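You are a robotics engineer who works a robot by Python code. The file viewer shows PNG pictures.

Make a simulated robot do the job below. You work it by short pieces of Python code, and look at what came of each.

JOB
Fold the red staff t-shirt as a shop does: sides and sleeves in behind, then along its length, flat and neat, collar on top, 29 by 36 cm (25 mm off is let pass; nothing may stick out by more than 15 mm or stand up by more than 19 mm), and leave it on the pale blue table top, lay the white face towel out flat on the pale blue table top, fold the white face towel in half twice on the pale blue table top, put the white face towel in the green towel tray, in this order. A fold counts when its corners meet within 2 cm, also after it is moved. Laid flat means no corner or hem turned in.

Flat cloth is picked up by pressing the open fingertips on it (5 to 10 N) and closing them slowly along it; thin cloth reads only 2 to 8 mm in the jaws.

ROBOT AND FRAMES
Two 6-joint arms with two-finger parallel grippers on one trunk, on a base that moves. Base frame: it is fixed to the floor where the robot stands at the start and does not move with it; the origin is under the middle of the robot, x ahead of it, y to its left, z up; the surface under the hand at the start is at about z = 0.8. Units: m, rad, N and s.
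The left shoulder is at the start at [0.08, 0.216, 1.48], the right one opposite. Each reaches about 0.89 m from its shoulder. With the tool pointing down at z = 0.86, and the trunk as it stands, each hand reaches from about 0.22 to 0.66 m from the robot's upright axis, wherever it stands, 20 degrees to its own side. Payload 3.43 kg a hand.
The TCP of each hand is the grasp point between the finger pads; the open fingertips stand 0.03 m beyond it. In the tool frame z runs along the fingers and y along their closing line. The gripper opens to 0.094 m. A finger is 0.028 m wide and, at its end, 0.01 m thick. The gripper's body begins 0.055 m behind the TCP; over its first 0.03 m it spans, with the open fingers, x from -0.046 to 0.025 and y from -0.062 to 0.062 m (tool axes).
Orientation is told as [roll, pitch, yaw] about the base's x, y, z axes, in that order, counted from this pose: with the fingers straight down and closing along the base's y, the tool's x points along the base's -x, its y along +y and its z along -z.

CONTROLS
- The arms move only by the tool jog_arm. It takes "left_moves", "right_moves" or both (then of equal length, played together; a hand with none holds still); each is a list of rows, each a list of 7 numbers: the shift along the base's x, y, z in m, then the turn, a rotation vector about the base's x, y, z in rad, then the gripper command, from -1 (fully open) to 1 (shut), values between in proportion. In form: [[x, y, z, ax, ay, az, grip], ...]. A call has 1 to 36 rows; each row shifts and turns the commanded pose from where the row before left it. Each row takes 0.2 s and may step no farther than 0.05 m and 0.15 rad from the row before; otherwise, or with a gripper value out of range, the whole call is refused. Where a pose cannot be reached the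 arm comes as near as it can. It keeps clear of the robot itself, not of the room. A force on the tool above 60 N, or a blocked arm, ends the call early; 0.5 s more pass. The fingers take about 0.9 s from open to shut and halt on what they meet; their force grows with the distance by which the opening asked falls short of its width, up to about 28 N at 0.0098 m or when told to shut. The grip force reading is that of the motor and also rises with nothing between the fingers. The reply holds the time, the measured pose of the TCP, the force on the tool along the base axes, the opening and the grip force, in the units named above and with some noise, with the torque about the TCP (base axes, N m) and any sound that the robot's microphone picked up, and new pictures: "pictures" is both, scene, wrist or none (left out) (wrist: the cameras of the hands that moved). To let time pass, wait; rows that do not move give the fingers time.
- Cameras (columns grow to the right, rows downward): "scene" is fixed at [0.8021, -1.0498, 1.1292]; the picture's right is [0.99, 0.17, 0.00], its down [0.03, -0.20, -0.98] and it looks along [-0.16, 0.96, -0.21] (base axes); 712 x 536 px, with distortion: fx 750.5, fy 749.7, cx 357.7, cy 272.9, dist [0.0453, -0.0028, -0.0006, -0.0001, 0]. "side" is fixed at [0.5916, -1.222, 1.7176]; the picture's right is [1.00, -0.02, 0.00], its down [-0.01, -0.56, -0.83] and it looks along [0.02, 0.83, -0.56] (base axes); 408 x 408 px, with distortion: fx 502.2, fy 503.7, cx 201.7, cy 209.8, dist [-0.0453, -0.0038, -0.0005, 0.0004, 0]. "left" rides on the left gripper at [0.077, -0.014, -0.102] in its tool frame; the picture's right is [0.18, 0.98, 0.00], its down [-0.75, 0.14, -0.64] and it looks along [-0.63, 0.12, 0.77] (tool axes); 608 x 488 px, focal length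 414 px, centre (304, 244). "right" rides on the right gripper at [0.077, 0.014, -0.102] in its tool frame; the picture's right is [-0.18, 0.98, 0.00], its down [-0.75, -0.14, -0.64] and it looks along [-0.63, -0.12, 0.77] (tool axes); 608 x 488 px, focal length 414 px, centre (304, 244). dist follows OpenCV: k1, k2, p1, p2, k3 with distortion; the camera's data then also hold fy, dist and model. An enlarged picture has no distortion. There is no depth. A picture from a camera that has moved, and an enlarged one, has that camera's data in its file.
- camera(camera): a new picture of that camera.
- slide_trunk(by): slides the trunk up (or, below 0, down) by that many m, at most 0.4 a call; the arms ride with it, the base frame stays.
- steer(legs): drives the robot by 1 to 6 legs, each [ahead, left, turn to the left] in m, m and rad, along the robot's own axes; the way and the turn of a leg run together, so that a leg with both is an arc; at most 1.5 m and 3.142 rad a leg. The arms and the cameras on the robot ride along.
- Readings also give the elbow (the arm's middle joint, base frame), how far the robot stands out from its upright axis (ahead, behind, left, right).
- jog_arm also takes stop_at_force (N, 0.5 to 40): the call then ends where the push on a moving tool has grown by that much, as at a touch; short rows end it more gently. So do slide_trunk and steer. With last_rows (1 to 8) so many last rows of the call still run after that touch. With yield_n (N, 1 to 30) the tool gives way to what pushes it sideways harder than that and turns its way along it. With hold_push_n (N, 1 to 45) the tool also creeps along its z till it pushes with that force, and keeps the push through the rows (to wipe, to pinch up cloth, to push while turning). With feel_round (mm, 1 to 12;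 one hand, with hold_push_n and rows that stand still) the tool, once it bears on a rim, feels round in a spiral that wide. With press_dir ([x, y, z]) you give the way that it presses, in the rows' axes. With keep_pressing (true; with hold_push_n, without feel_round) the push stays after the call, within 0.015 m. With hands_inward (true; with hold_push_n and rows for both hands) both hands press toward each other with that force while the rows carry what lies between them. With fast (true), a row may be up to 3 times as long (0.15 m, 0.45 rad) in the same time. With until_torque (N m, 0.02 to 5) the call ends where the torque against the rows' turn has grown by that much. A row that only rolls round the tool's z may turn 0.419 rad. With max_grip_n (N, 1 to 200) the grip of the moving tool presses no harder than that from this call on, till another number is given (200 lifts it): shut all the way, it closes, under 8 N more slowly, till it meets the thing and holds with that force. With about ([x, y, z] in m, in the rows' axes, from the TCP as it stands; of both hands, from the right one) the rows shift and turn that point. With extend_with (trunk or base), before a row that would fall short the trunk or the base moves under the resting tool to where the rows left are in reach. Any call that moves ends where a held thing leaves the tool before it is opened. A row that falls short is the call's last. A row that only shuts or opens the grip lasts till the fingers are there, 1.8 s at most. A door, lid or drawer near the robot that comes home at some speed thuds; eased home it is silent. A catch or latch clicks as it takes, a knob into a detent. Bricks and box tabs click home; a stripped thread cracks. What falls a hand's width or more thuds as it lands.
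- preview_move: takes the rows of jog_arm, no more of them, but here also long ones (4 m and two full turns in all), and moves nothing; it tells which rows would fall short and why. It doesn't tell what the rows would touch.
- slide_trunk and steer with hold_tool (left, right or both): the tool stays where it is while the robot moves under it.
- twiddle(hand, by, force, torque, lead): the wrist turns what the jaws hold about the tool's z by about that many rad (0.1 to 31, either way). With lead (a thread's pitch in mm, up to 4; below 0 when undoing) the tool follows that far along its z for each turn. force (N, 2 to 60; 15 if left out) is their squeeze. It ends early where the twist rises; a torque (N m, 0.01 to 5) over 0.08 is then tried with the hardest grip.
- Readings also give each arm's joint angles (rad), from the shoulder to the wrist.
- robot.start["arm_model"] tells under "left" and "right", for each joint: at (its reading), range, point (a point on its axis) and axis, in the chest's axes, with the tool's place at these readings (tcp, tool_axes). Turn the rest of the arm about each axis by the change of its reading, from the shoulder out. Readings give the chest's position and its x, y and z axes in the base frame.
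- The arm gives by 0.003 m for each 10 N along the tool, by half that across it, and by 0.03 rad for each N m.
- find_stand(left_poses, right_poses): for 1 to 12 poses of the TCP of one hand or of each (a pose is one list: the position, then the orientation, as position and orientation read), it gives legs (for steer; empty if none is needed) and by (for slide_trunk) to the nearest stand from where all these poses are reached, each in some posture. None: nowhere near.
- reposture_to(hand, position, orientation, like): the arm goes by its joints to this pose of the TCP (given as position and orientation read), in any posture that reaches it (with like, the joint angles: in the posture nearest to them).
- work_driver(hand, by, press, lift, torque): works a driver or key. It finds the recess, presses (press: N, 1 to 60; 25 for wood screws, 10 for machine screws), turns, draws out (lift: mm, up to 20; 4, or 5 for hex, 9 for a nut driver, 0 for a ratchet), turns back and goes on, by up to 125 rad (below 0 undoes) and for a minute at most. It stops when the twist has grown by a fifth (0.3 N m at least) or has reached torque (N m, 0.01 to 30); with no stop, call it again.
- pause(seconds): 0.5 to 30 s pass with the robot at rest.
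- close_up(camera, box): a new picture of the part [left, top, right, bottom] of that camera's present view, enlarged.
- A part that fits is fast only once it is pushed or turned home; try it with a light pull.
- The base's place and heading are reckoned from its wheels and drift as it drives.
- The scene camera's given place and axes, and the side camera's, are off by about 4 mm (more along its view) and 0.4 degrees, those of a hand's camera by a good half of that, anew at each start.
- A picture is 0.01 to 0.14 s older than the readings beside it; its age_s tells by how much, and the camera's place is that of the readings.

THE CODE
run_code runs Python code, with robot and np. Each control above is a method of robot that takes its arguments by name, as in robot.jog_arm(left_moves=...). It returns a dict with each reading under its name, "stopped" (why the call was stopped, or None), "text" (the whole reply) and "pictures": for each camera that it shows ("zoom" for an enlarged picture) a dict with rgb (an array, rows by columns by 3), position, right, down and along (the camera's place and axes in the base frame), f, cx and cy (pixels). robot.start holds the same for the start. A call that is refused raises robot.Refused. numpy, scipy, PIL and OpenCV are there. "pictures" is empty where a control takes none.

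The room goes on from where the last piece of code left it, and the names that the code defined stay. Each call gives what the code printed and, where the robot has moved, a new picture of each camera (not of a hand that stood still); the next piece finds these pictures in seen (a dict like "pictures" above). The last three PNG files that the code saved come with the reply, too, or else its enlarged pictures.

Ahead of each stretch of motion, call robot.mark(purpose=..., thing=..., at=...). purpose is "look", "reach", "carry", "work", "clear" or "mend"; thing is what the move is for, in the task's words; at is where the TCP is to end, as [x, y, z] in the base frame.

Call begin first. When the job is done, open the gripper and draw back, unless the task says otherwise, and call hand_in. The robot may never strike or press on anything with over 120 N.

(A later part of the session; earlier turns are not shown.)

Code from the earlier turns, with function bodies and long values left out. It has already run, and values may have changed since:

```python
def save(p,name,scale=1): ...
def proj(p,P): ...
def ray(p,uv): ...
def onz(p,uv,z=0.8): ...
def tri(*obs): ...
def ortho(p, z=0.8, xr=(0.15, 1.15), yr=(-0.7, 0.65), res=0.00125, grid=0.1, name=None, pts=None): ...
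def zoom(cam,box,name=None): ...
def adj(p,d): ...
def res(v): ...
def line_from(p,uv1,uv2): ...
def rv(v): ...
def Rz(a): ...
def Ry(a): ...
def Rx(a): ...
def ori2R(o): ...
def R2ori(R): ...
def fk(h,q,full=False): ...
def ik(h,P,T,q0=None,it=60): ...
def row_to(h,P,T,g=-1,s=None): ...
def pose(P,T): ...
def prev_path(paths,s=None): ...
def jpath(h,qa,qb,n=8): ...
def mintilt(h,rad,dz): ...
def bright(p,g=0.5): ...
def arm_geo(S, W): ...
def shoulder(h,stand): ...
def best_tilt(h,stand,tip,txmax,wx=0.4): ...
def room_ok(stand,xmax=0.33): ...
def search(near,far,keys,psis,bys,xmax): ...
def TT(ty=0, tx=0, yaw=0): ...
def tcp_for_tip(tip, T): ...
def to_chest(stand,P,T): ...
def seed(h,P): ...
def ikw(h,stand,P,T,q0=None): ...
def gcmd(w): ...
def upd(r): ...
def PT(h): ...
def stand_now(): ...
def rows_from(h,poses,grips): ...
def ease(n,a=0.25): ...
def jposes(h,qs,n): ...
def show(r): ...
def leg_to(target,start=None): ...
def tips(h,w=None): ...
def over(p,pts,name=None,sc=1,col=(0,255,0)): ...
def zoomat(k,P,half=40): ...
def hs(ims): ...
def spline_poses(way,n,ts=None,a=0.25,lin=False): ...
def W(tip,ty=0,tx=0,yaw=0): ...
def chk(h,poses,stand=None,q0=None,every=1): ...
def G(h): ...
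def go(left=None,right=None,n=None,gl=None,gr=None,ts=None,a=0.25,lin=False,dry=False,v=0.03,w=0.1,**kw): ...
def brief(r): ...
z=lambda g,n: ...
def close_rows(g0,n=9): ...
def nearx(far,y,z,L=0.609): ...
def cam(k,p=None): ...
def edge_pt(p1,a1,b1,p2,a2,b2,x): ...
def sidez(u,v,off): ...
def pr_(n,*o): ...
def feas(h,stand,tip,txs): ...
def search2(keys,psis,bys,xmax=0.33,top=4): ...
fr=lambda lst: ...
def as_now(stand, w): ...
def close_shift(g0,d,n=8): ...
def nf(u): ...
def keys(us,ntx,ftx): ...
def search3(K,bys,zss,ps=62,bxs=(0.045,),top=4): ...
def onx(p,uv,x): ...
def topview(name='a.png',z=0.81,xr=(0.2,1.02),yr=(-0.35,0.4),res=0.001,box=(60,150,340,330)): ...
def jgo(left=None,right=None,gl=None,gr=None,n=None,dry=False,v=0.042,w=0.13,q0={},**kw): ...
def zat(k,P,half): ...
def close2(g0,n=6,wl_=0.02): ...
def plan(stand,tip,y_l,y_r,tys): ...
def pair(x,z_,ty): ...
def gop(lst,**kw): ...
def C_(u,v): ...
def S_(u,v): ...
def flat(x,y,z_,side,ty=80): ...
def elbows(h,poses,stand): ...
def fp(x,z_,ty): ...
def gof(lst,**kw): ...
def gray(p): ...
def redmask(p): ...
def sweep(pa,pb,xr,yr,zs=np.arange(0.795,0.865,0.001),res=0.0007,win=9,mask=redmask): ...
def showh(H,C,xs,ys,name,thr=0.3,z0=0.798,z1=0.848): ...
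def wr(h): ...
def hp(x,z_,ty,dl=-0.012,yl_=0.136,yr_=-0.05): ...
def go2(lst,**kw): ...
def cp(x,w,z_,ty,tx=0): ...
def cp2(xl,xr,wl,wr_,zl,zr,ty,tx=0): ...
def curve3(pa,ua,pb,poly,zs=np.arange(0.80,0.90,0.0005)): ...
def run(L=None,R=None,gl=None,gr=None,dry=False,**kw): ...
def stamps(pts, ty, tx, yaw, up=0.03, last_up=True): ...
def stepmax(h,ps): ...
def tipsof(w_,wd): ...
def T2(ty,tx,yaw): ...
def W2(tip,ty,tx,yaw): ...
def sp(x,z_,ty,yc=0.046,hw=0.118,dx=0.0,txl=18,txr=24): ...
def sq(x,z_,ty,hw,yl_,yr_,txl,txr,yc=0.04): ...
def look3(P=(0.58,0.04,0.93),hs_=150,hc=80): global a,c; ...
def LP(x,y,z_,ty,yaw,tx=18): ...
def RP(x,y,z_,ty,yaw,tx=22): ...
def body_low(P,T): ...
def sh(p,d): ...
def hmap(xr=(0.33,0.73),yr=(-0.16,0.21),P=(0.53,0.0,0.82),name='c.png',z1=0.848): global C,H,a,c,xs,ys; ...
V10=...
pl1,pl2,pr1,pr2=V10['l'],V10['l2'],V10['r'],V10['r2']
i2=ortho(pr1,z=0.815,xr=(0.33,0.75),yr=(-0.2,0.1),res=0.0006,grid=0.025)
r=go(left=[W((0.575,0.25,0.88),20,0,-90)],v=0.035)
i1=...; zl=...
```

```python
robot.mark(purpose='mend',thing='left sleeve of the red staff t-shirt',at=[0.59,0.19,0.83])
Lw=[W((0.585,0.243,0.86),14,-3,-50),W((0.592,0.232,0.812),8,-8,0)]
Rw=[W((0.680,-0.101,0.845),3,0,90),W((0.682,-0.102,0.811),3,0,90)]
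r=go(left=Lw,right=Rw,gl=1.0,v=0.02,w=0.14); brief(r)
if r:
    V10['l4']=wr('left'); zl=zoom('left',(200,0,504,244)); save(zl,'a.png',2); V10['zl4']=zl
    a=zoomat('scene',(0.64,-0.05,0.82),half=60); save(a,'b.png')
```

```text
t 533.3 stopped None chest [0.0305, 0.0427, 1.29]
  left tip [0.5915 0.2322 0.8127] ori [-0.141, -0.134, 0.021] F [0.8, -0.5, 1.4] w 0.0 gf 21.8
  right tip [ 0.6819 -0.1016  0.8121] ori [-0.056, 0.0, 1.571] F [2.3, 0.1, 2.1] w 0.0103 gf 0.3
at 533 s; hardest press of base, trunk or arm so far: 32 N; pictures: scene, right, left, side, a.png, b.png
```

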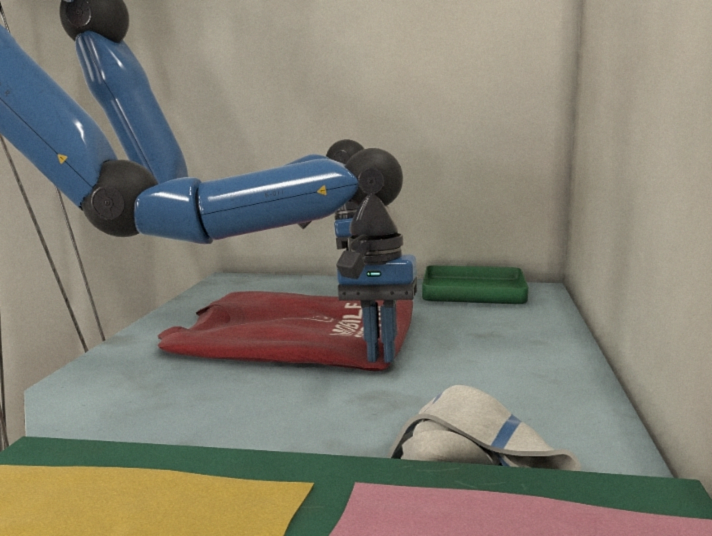

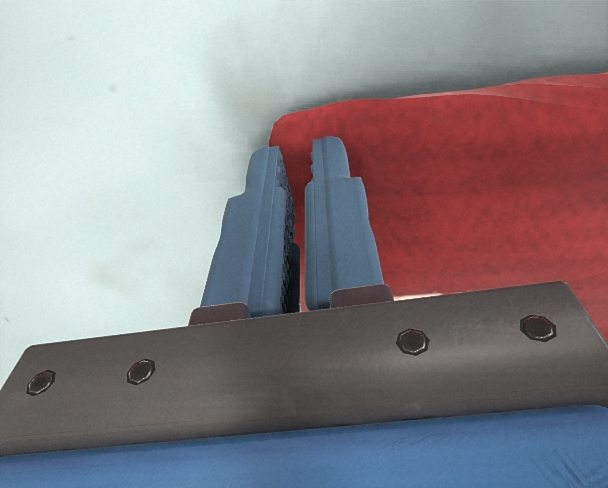

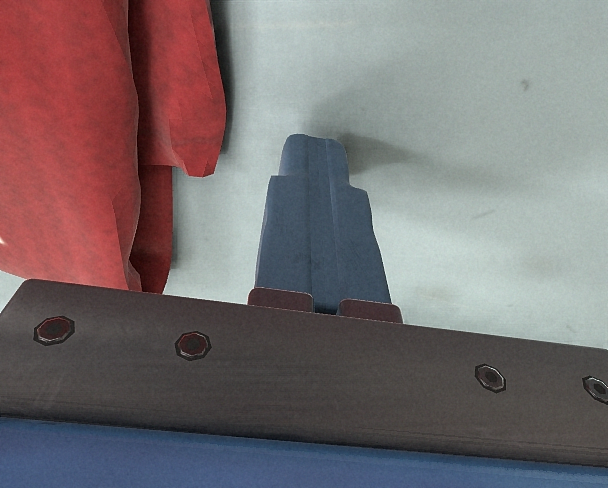

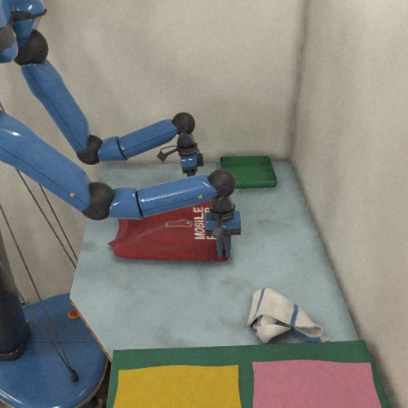

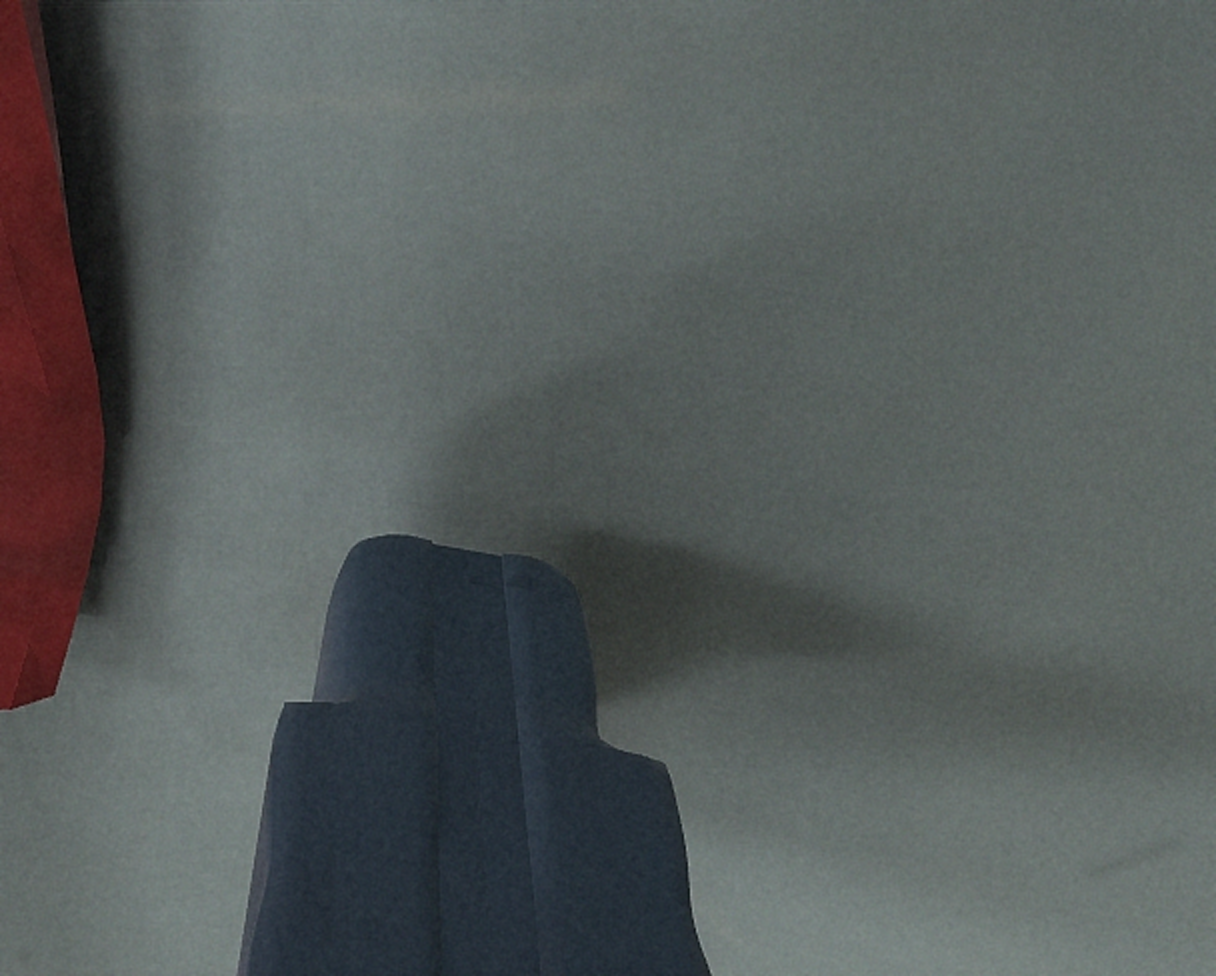

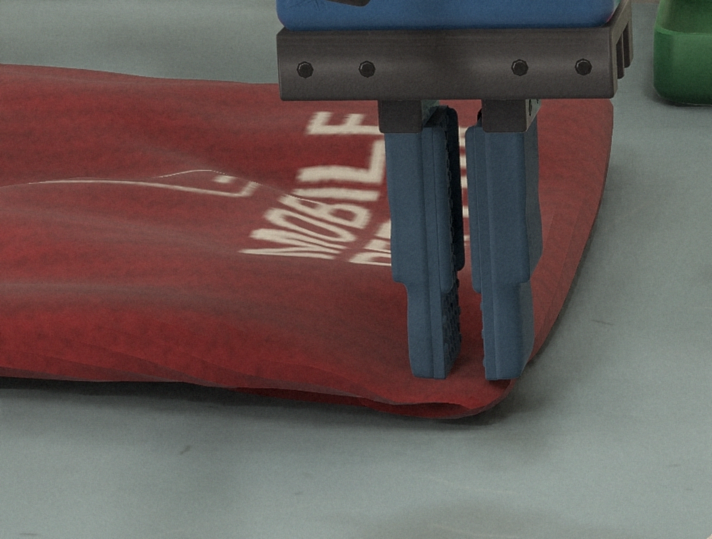

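```python
pl4=V10['l4']; pl3=V10['l3']
print(tri((pl1,(381,8)),(pl4,(214,174))))
print(tri((pl1,(374,54)),(pl4,(172,166))))
print(curve3(pl4,[(226,112),(224,85),(219,50),(212,10)],pl3,[(0,226),(70,217),(140,207),(190,195),(247,182),(290,174)],zs=np.arange(0.798,0.84,0.0005)))
zl=zoom('left',(60,0,364,300)); save(zl,'a.png',2)
```

```text
(array([0.60925059, 0.19634896, 0.80636135]), [2.4224646591358225, 2.3677280637431517])
(array([0.61275081, 0.17692699, 0.80378791]), [0.4205564546532127, 0.43206225290913003])
[[0.5803 0.1988 0.8055 0.0806]
 [0.5684 0.1986 0.809  0.161 ]
 [0.5567 0.1969 0.8105 0.1846]
 [0.546  0.1943 0.81   0.2335]]
at 533 s; hardest press of base, trunk or arm so far: 32 N; pictures: a.png
```

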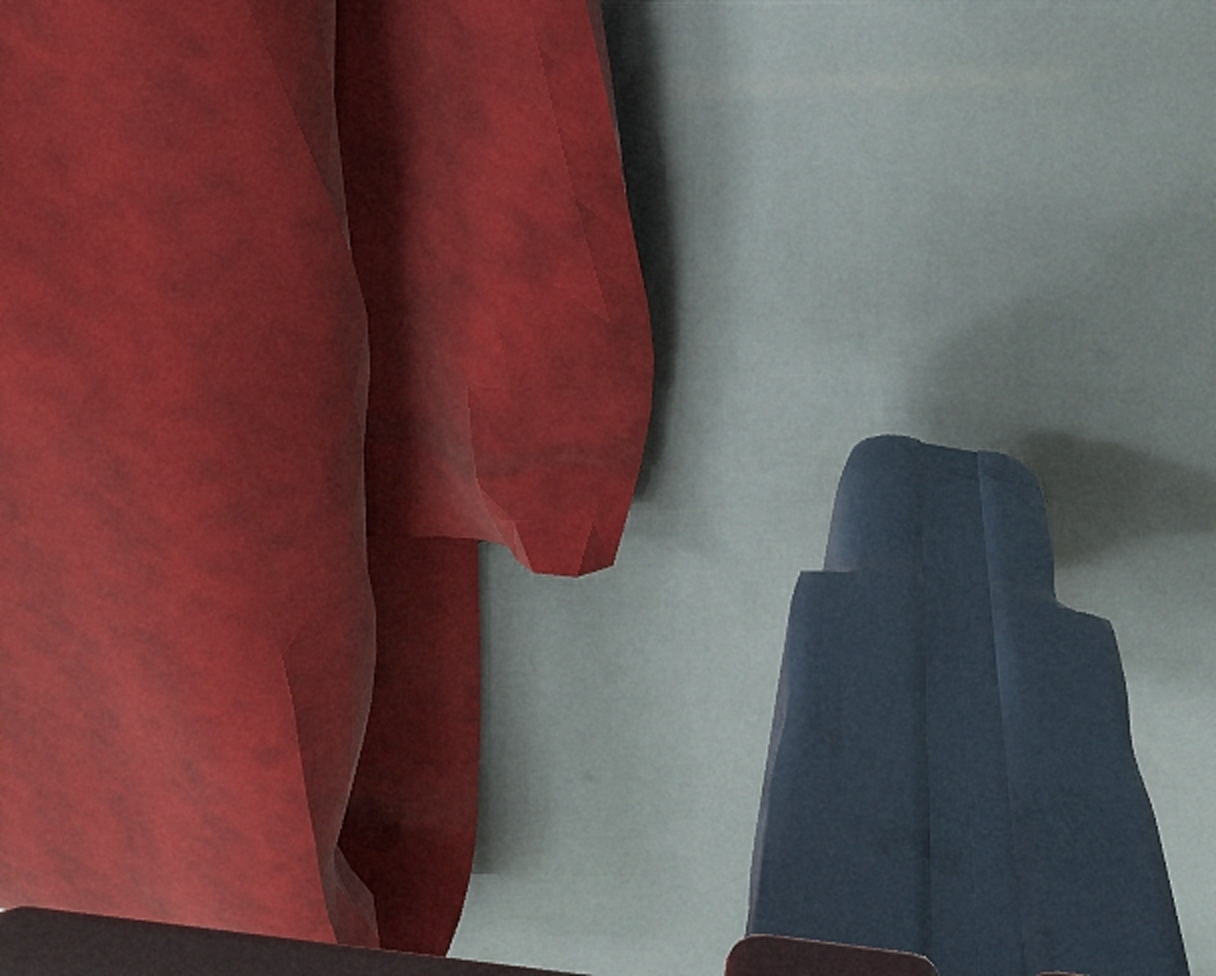

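```python
Ls=[W((0.587,y,z_),8,-8,0) for y,z_ in [(0.226,0.806),(0.218,0.8018),(0.212,0.8012),(0.206,0.8012),(0.200,0.8012),(0.195,0.8012),(0.190,0.8015),(0.190,0.8015)]]
r=run(Ls); brief(r)
zl=zoom('left',(100,0,404,300)); save(zl,'a.png',2)
```

```text
t 535.2 stopped None chest [0.0305, 0.0427, 1.2899]
  left tip [0.5873 0.1895 0.8014] ori [-0.14, -0.134, 0.019] F [0.6, 1.3, 0.6] w 0.0 gf 21.7
  right tip [ 0.6818 -0.1016  0.812 ] ori [-0.056, 0.0, 1.571] F [2.4, -0.1, 2.0] w 0.0103 gf 0.0
at 535 s; hardest press of base, trunk or arm so far: 32 N; pictures: scene, left, side, a.png
```

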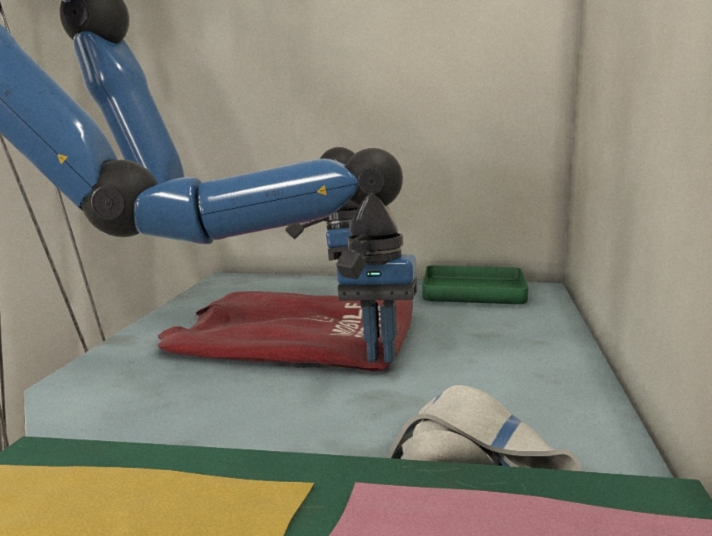

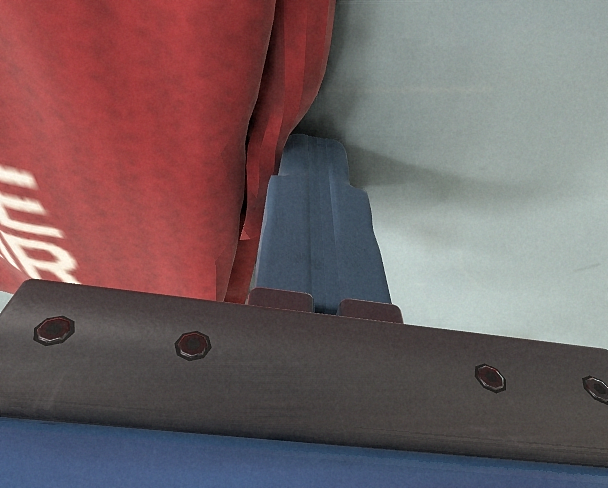

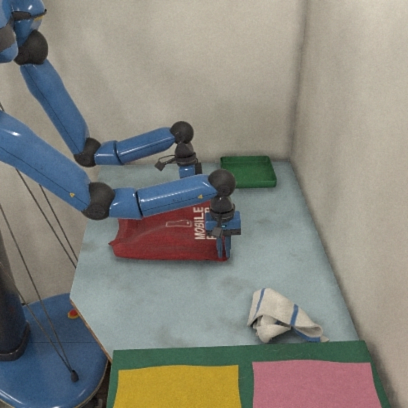

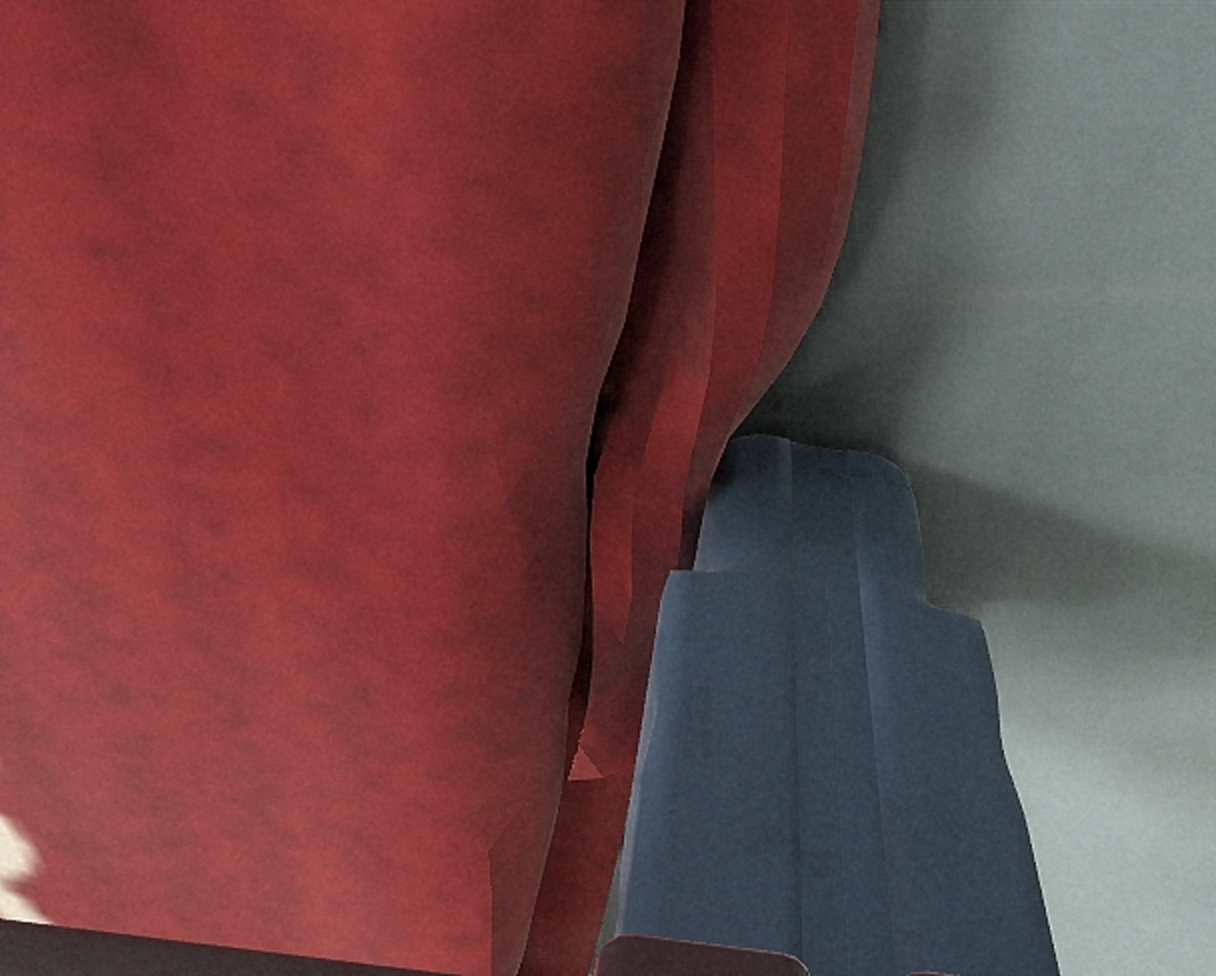

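```python
Ls=[W((0.587,y,z_),8,tx,0) for y,z_,tx in [(0.188,0.805,-14),(0.184,0.809,-21),(0.178,0.8115,-28),(0.171,0.8125,-34),(0.165,0.813,-38),(0.159,0.813,-40),(0.159,0.813,-40)]]
r=run(Ls); brief(r)
zl=zoom('left',(100,0,404,300)); save(zl,'a.png',2)
a=zoomat('scene',(0.56,0.1,0.82),half=60); save(a,'b.png')
```

```text
t 536.8 stopped None chest [0.0306, 0.0427, 1.2899]
  left tip [0.5871 0.1594 0.8128] ori [-0.703, -0.112, 0.094] F [2.8, 1.0, 0.8] w 0.0 gf 22.2
  right tip [ 0.6818 -0.1016  0.812 ] ori [-0.056, 0.0, 1.571] F [2.7, -0.6, 1.6] w 0.0103 gf 0.0
at 537 s; hardest press of base, trunk or arm so far: 32 N; pictures: scene, left, side, a.png, b.png
```

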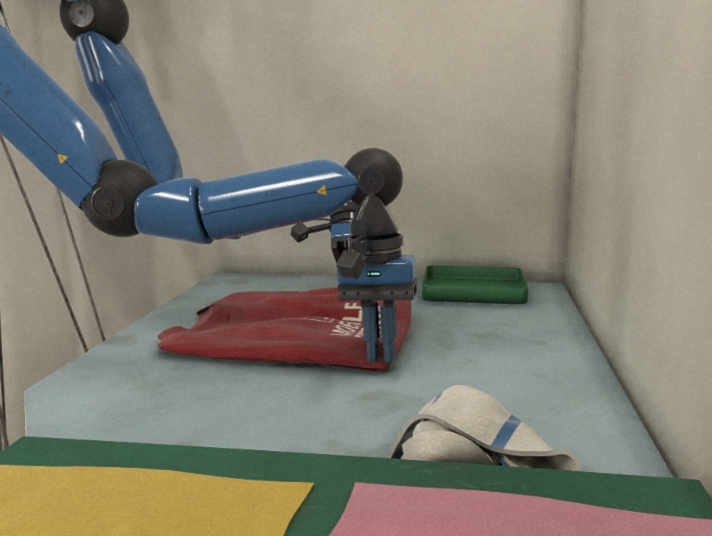

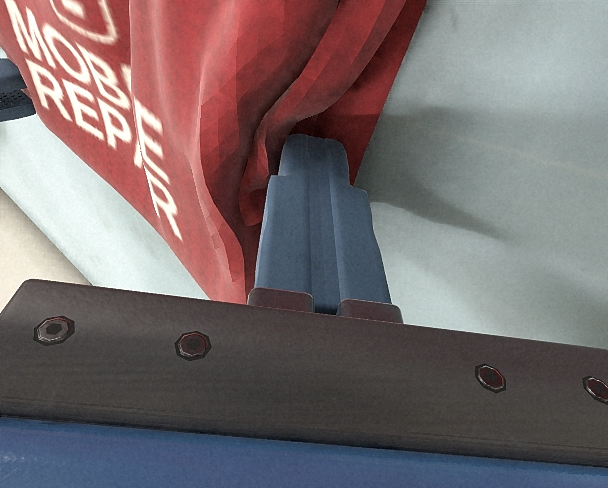

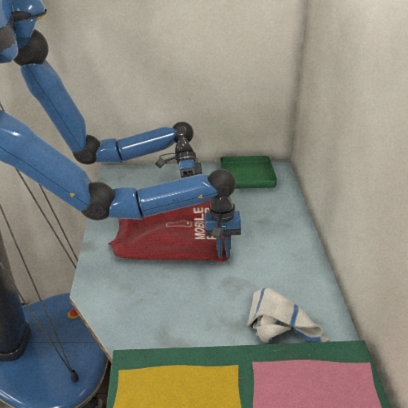

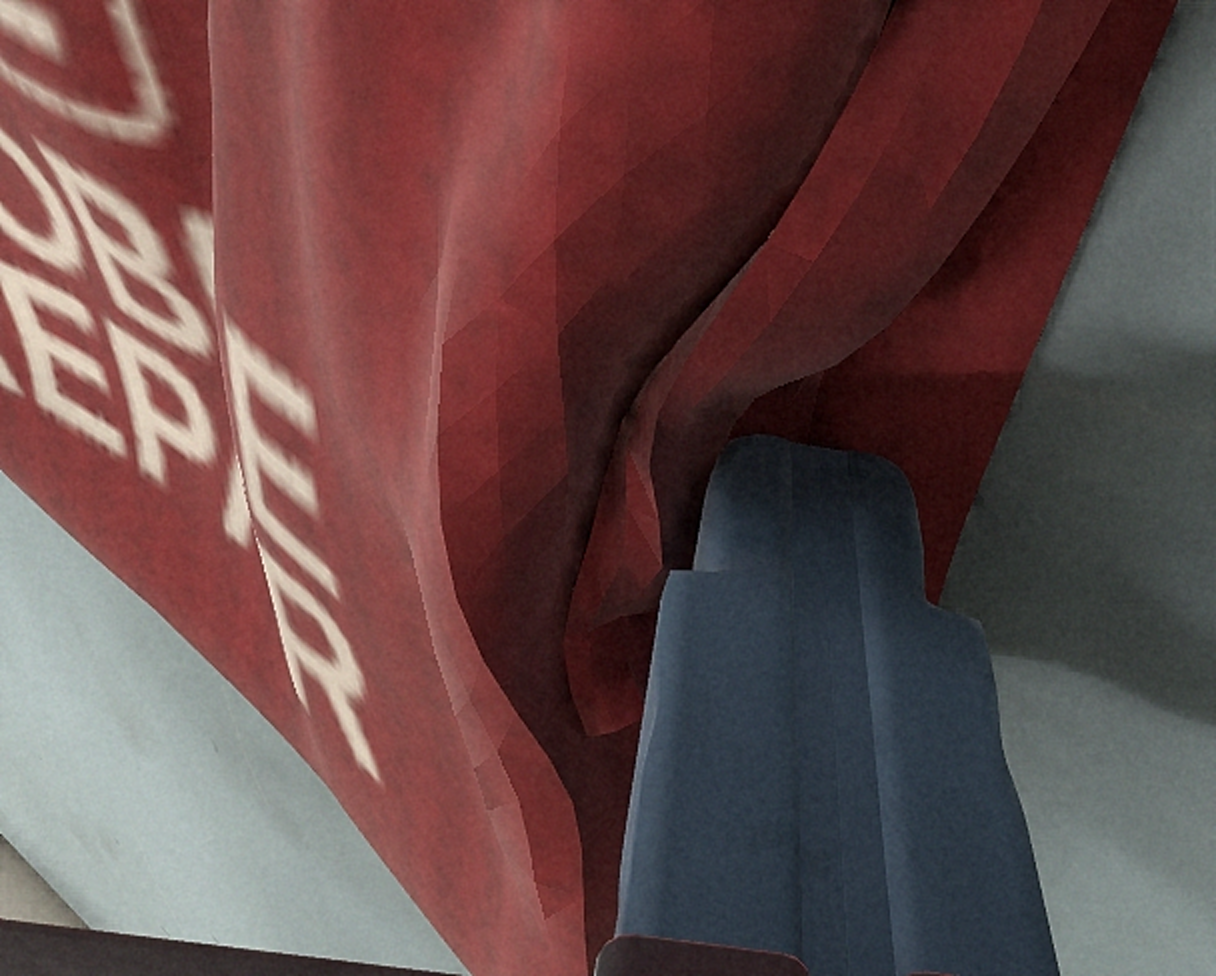

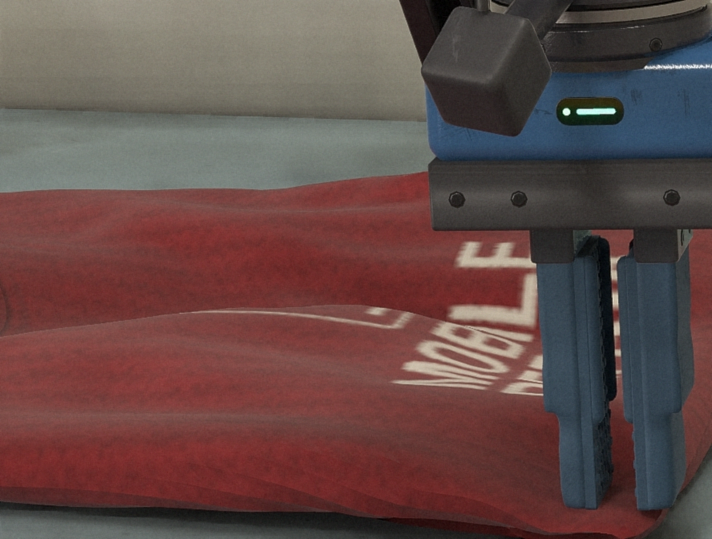

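```python
Ls=[W((x,y,z_),8,tx,0) for x,y,z_,tx in [(0.587,0.165,0.8125,-40),(0.587,0.176,0.8125,-38),(0.586,0.19,0.812,-32),(0.580,0.204,0.811,-25),(0.568,0.214,0.808,-18),(0.553,0.217,0.805,-12),(0.553,0.217,0.805,-12)]]
r=run(Ls); brief(r)
V10['l5']=wr('left')
zl=zoom('left',(100,0,404,300)); save(zl,'a.png',2)
ortho(V10['l5'],z=0.810,xr=(0.45,0.72),yr=(0.10,0.26),res=0.0003,grid=0.01,name='b.png');
```

```text
t 538.7 stopped None chest [0.0308, 0.0428, 1.2899]
  left tip [0.5531 0.2174 0.8053] ori [-0.213, -0.141, 0.026] F [3.1, -1.3, 0.9] w 0.0 gf 21.9
  right tip [ 0.682  -0.1016  0.8119] ori [-0.056, 0.0, 1.571] F [2.0, -0.9, 1.6] w 0.0103 gf 0.0
at 539 s; hardest press of base, trunk or arm so far: 32 N; pictures: scene, left, side, a.png, b.png
```

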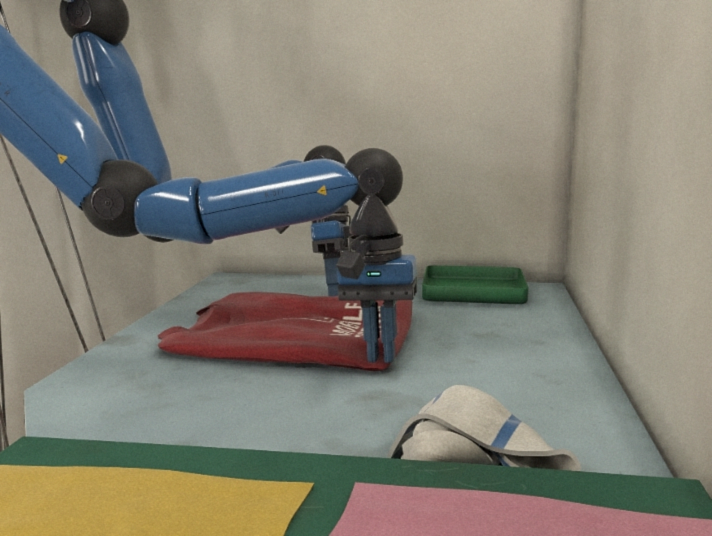

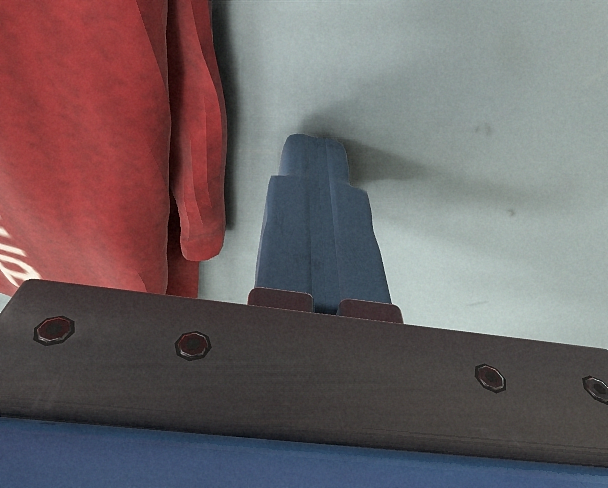

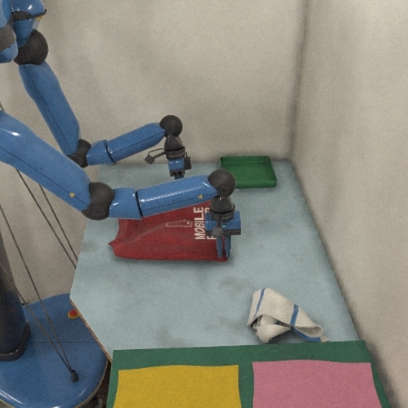

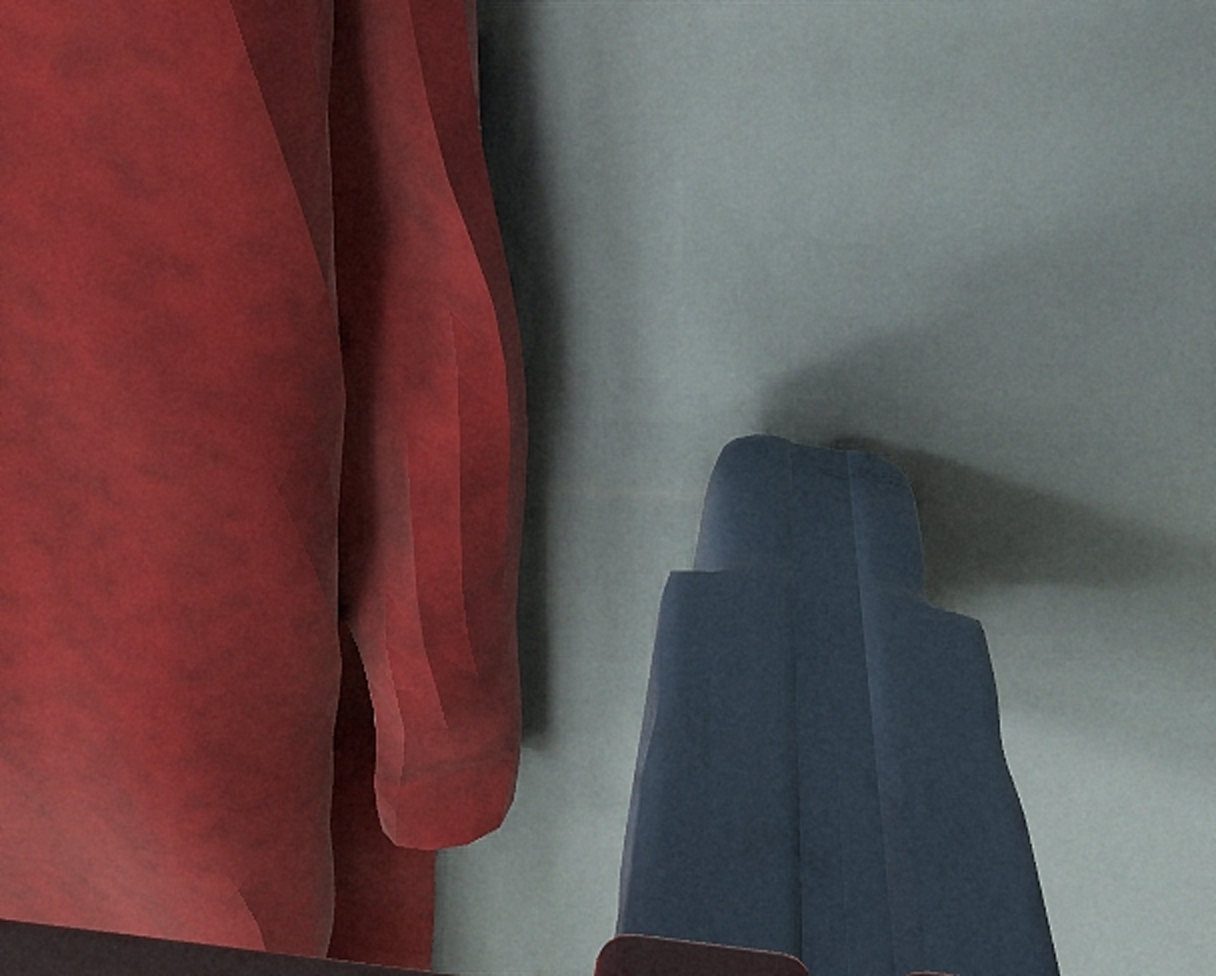

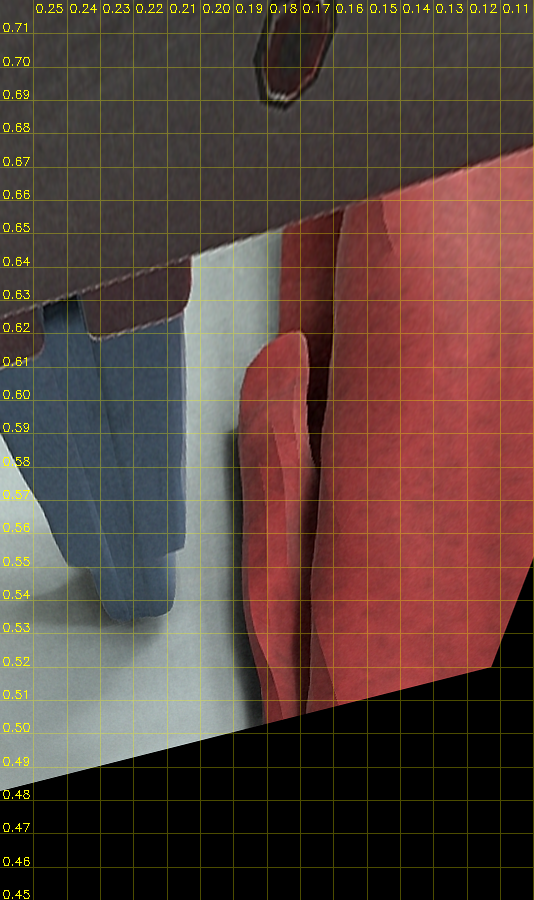

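```python
Ls=[W((x,y,z_),8,tx,0) for x,y,z_,tx in [(0.566,0.211,0.803,-10),(0.574,0.202,0.802,-9),(0.575,0.193,0.803,-10),(0.575,0.187,0.807,-15),(0.575,0.180,0.8095,-21),(0.575,0.172,0.811,-27),(0.575,0.164,0.812,-32),(0.575,0.156,0.8128,-37),(0.575,0.148,0.8133,-41),(0.575,0.141,0.8138,-44),(0.575,0.137,0.814,-45),(0.575,0.137,0.814,-45)]]
r=run(Ls); brief(r)
zl=zoom('left',(60,0,404,300)); save(zl,'a.png',2)
a=zoomat('scene',(0.54,0.1,0.82),half=70); save(a,'b.png')
```

```text
t 541.4 stopped None chest [0.0306, 0.0428, 1.2899]
  left tip [0.5748 0.1364 0.8138] ori [-0.789, -0.098, 0.098] F [1.4, -0.1, 0.8] w 0.0 gf 21.8
  right tip [ 0.6818 -0.1016  0.812 ] ori [-0.056, 0.0, 1.571] F [1.0, -0.7, 1.6] w 0.0103 gf 0.1
at 543 s; hardest press of base, trunk or arm so far: 32 N; pictures: scene, left, side, a.png, b.png
```

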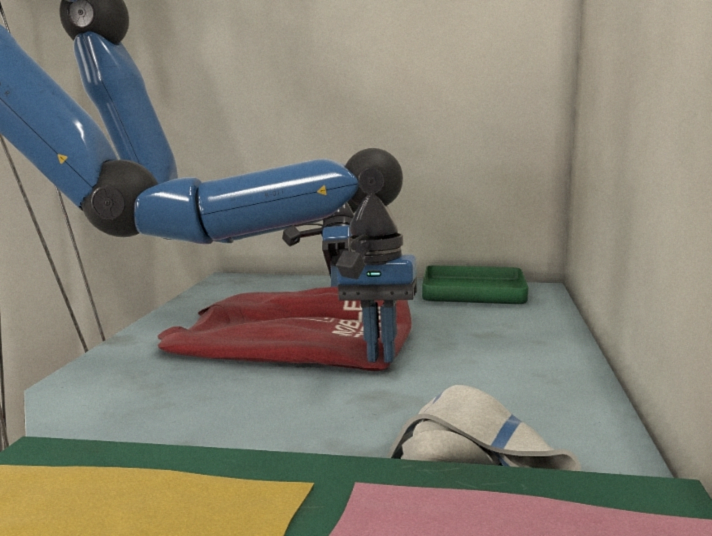

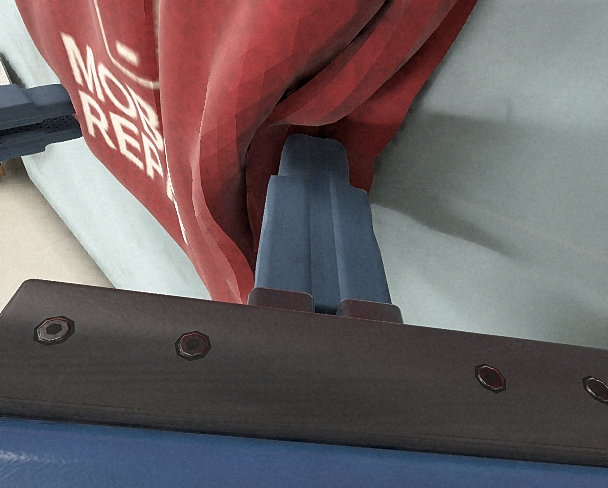

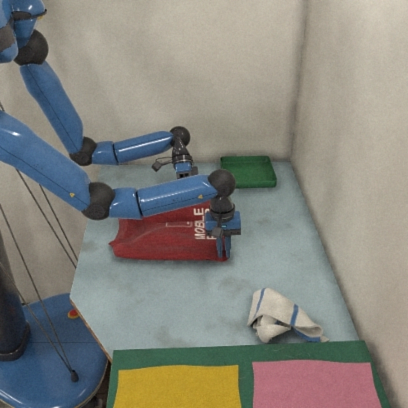

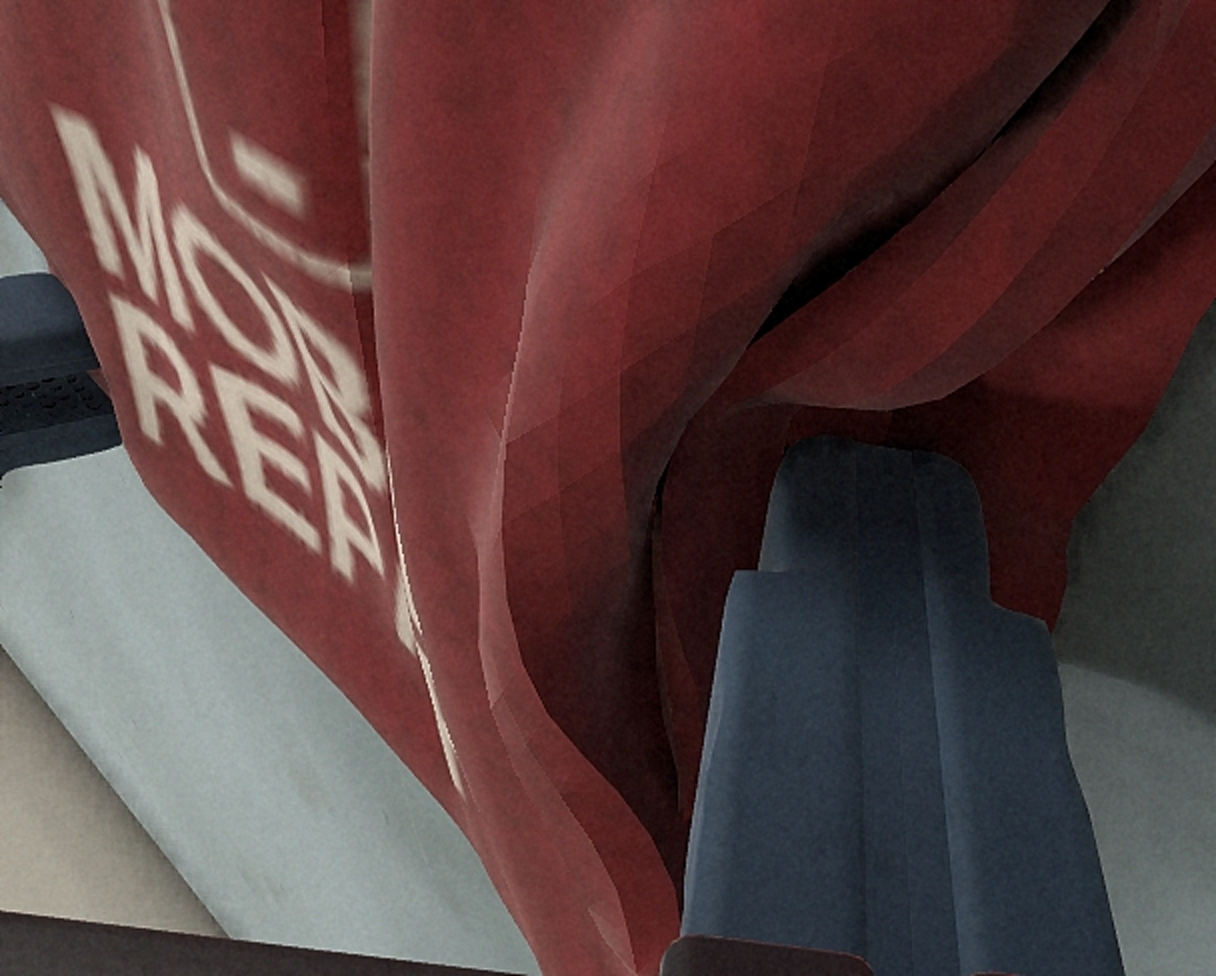

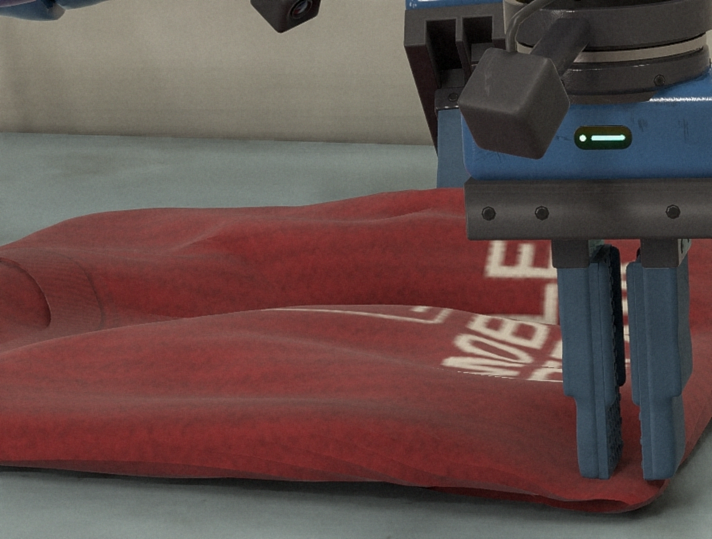

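```python
Ls=[W((x,y,z_),8,tx,0) for x,y,z_,tx in [(0.575,0.141,0.8155,-45),(0.575,0.149,0.816,-45),(0.575,0.159,0.816,-44),(0.575,0.172,0.816,-41),(0.575,0.186,0.818,-35),(0.573,0.20,0.824,-28),(0.570,0.208,0.836,-20),(0.566,0.21,0.85,-12),(0.566,0.21,0.85,-12)]]
r=run(Ls); brief(r)
V10['l6']=wr('left')
zl=zoom('left',(100,0,404,300)); save(zl,'a.png',2)
ortho(V10['l6'],z=0.810,xr=(0.45,0.72),yr=(0.10,0.26),res=0.0003,grid=0.01,name='b.png');
a=zoomat('scene',(0.54,0.1,0.82),half=70); save(a,'c.png')
```

```text
t 544.9 stopped None chest [0.0307, 0.0431, 1.2899]
  left tip [0.5658 0.2103 0.8497] ori [-0.216, -0.134, 0.033] F [2.2, -0.9, 0.5] w 0.0 gf 21.5
  right tip [ 0.6819 -0.1014  0.8121] ori [-0.056, 0.0, 1.571] F [0.9, -0.8, 1.5] w 0.0103 gf 0.1
at 545 s; hardest press of base, trunk or arm so far: 32 N; pictures: scene, left, side, a.png, b.png, c.png
```

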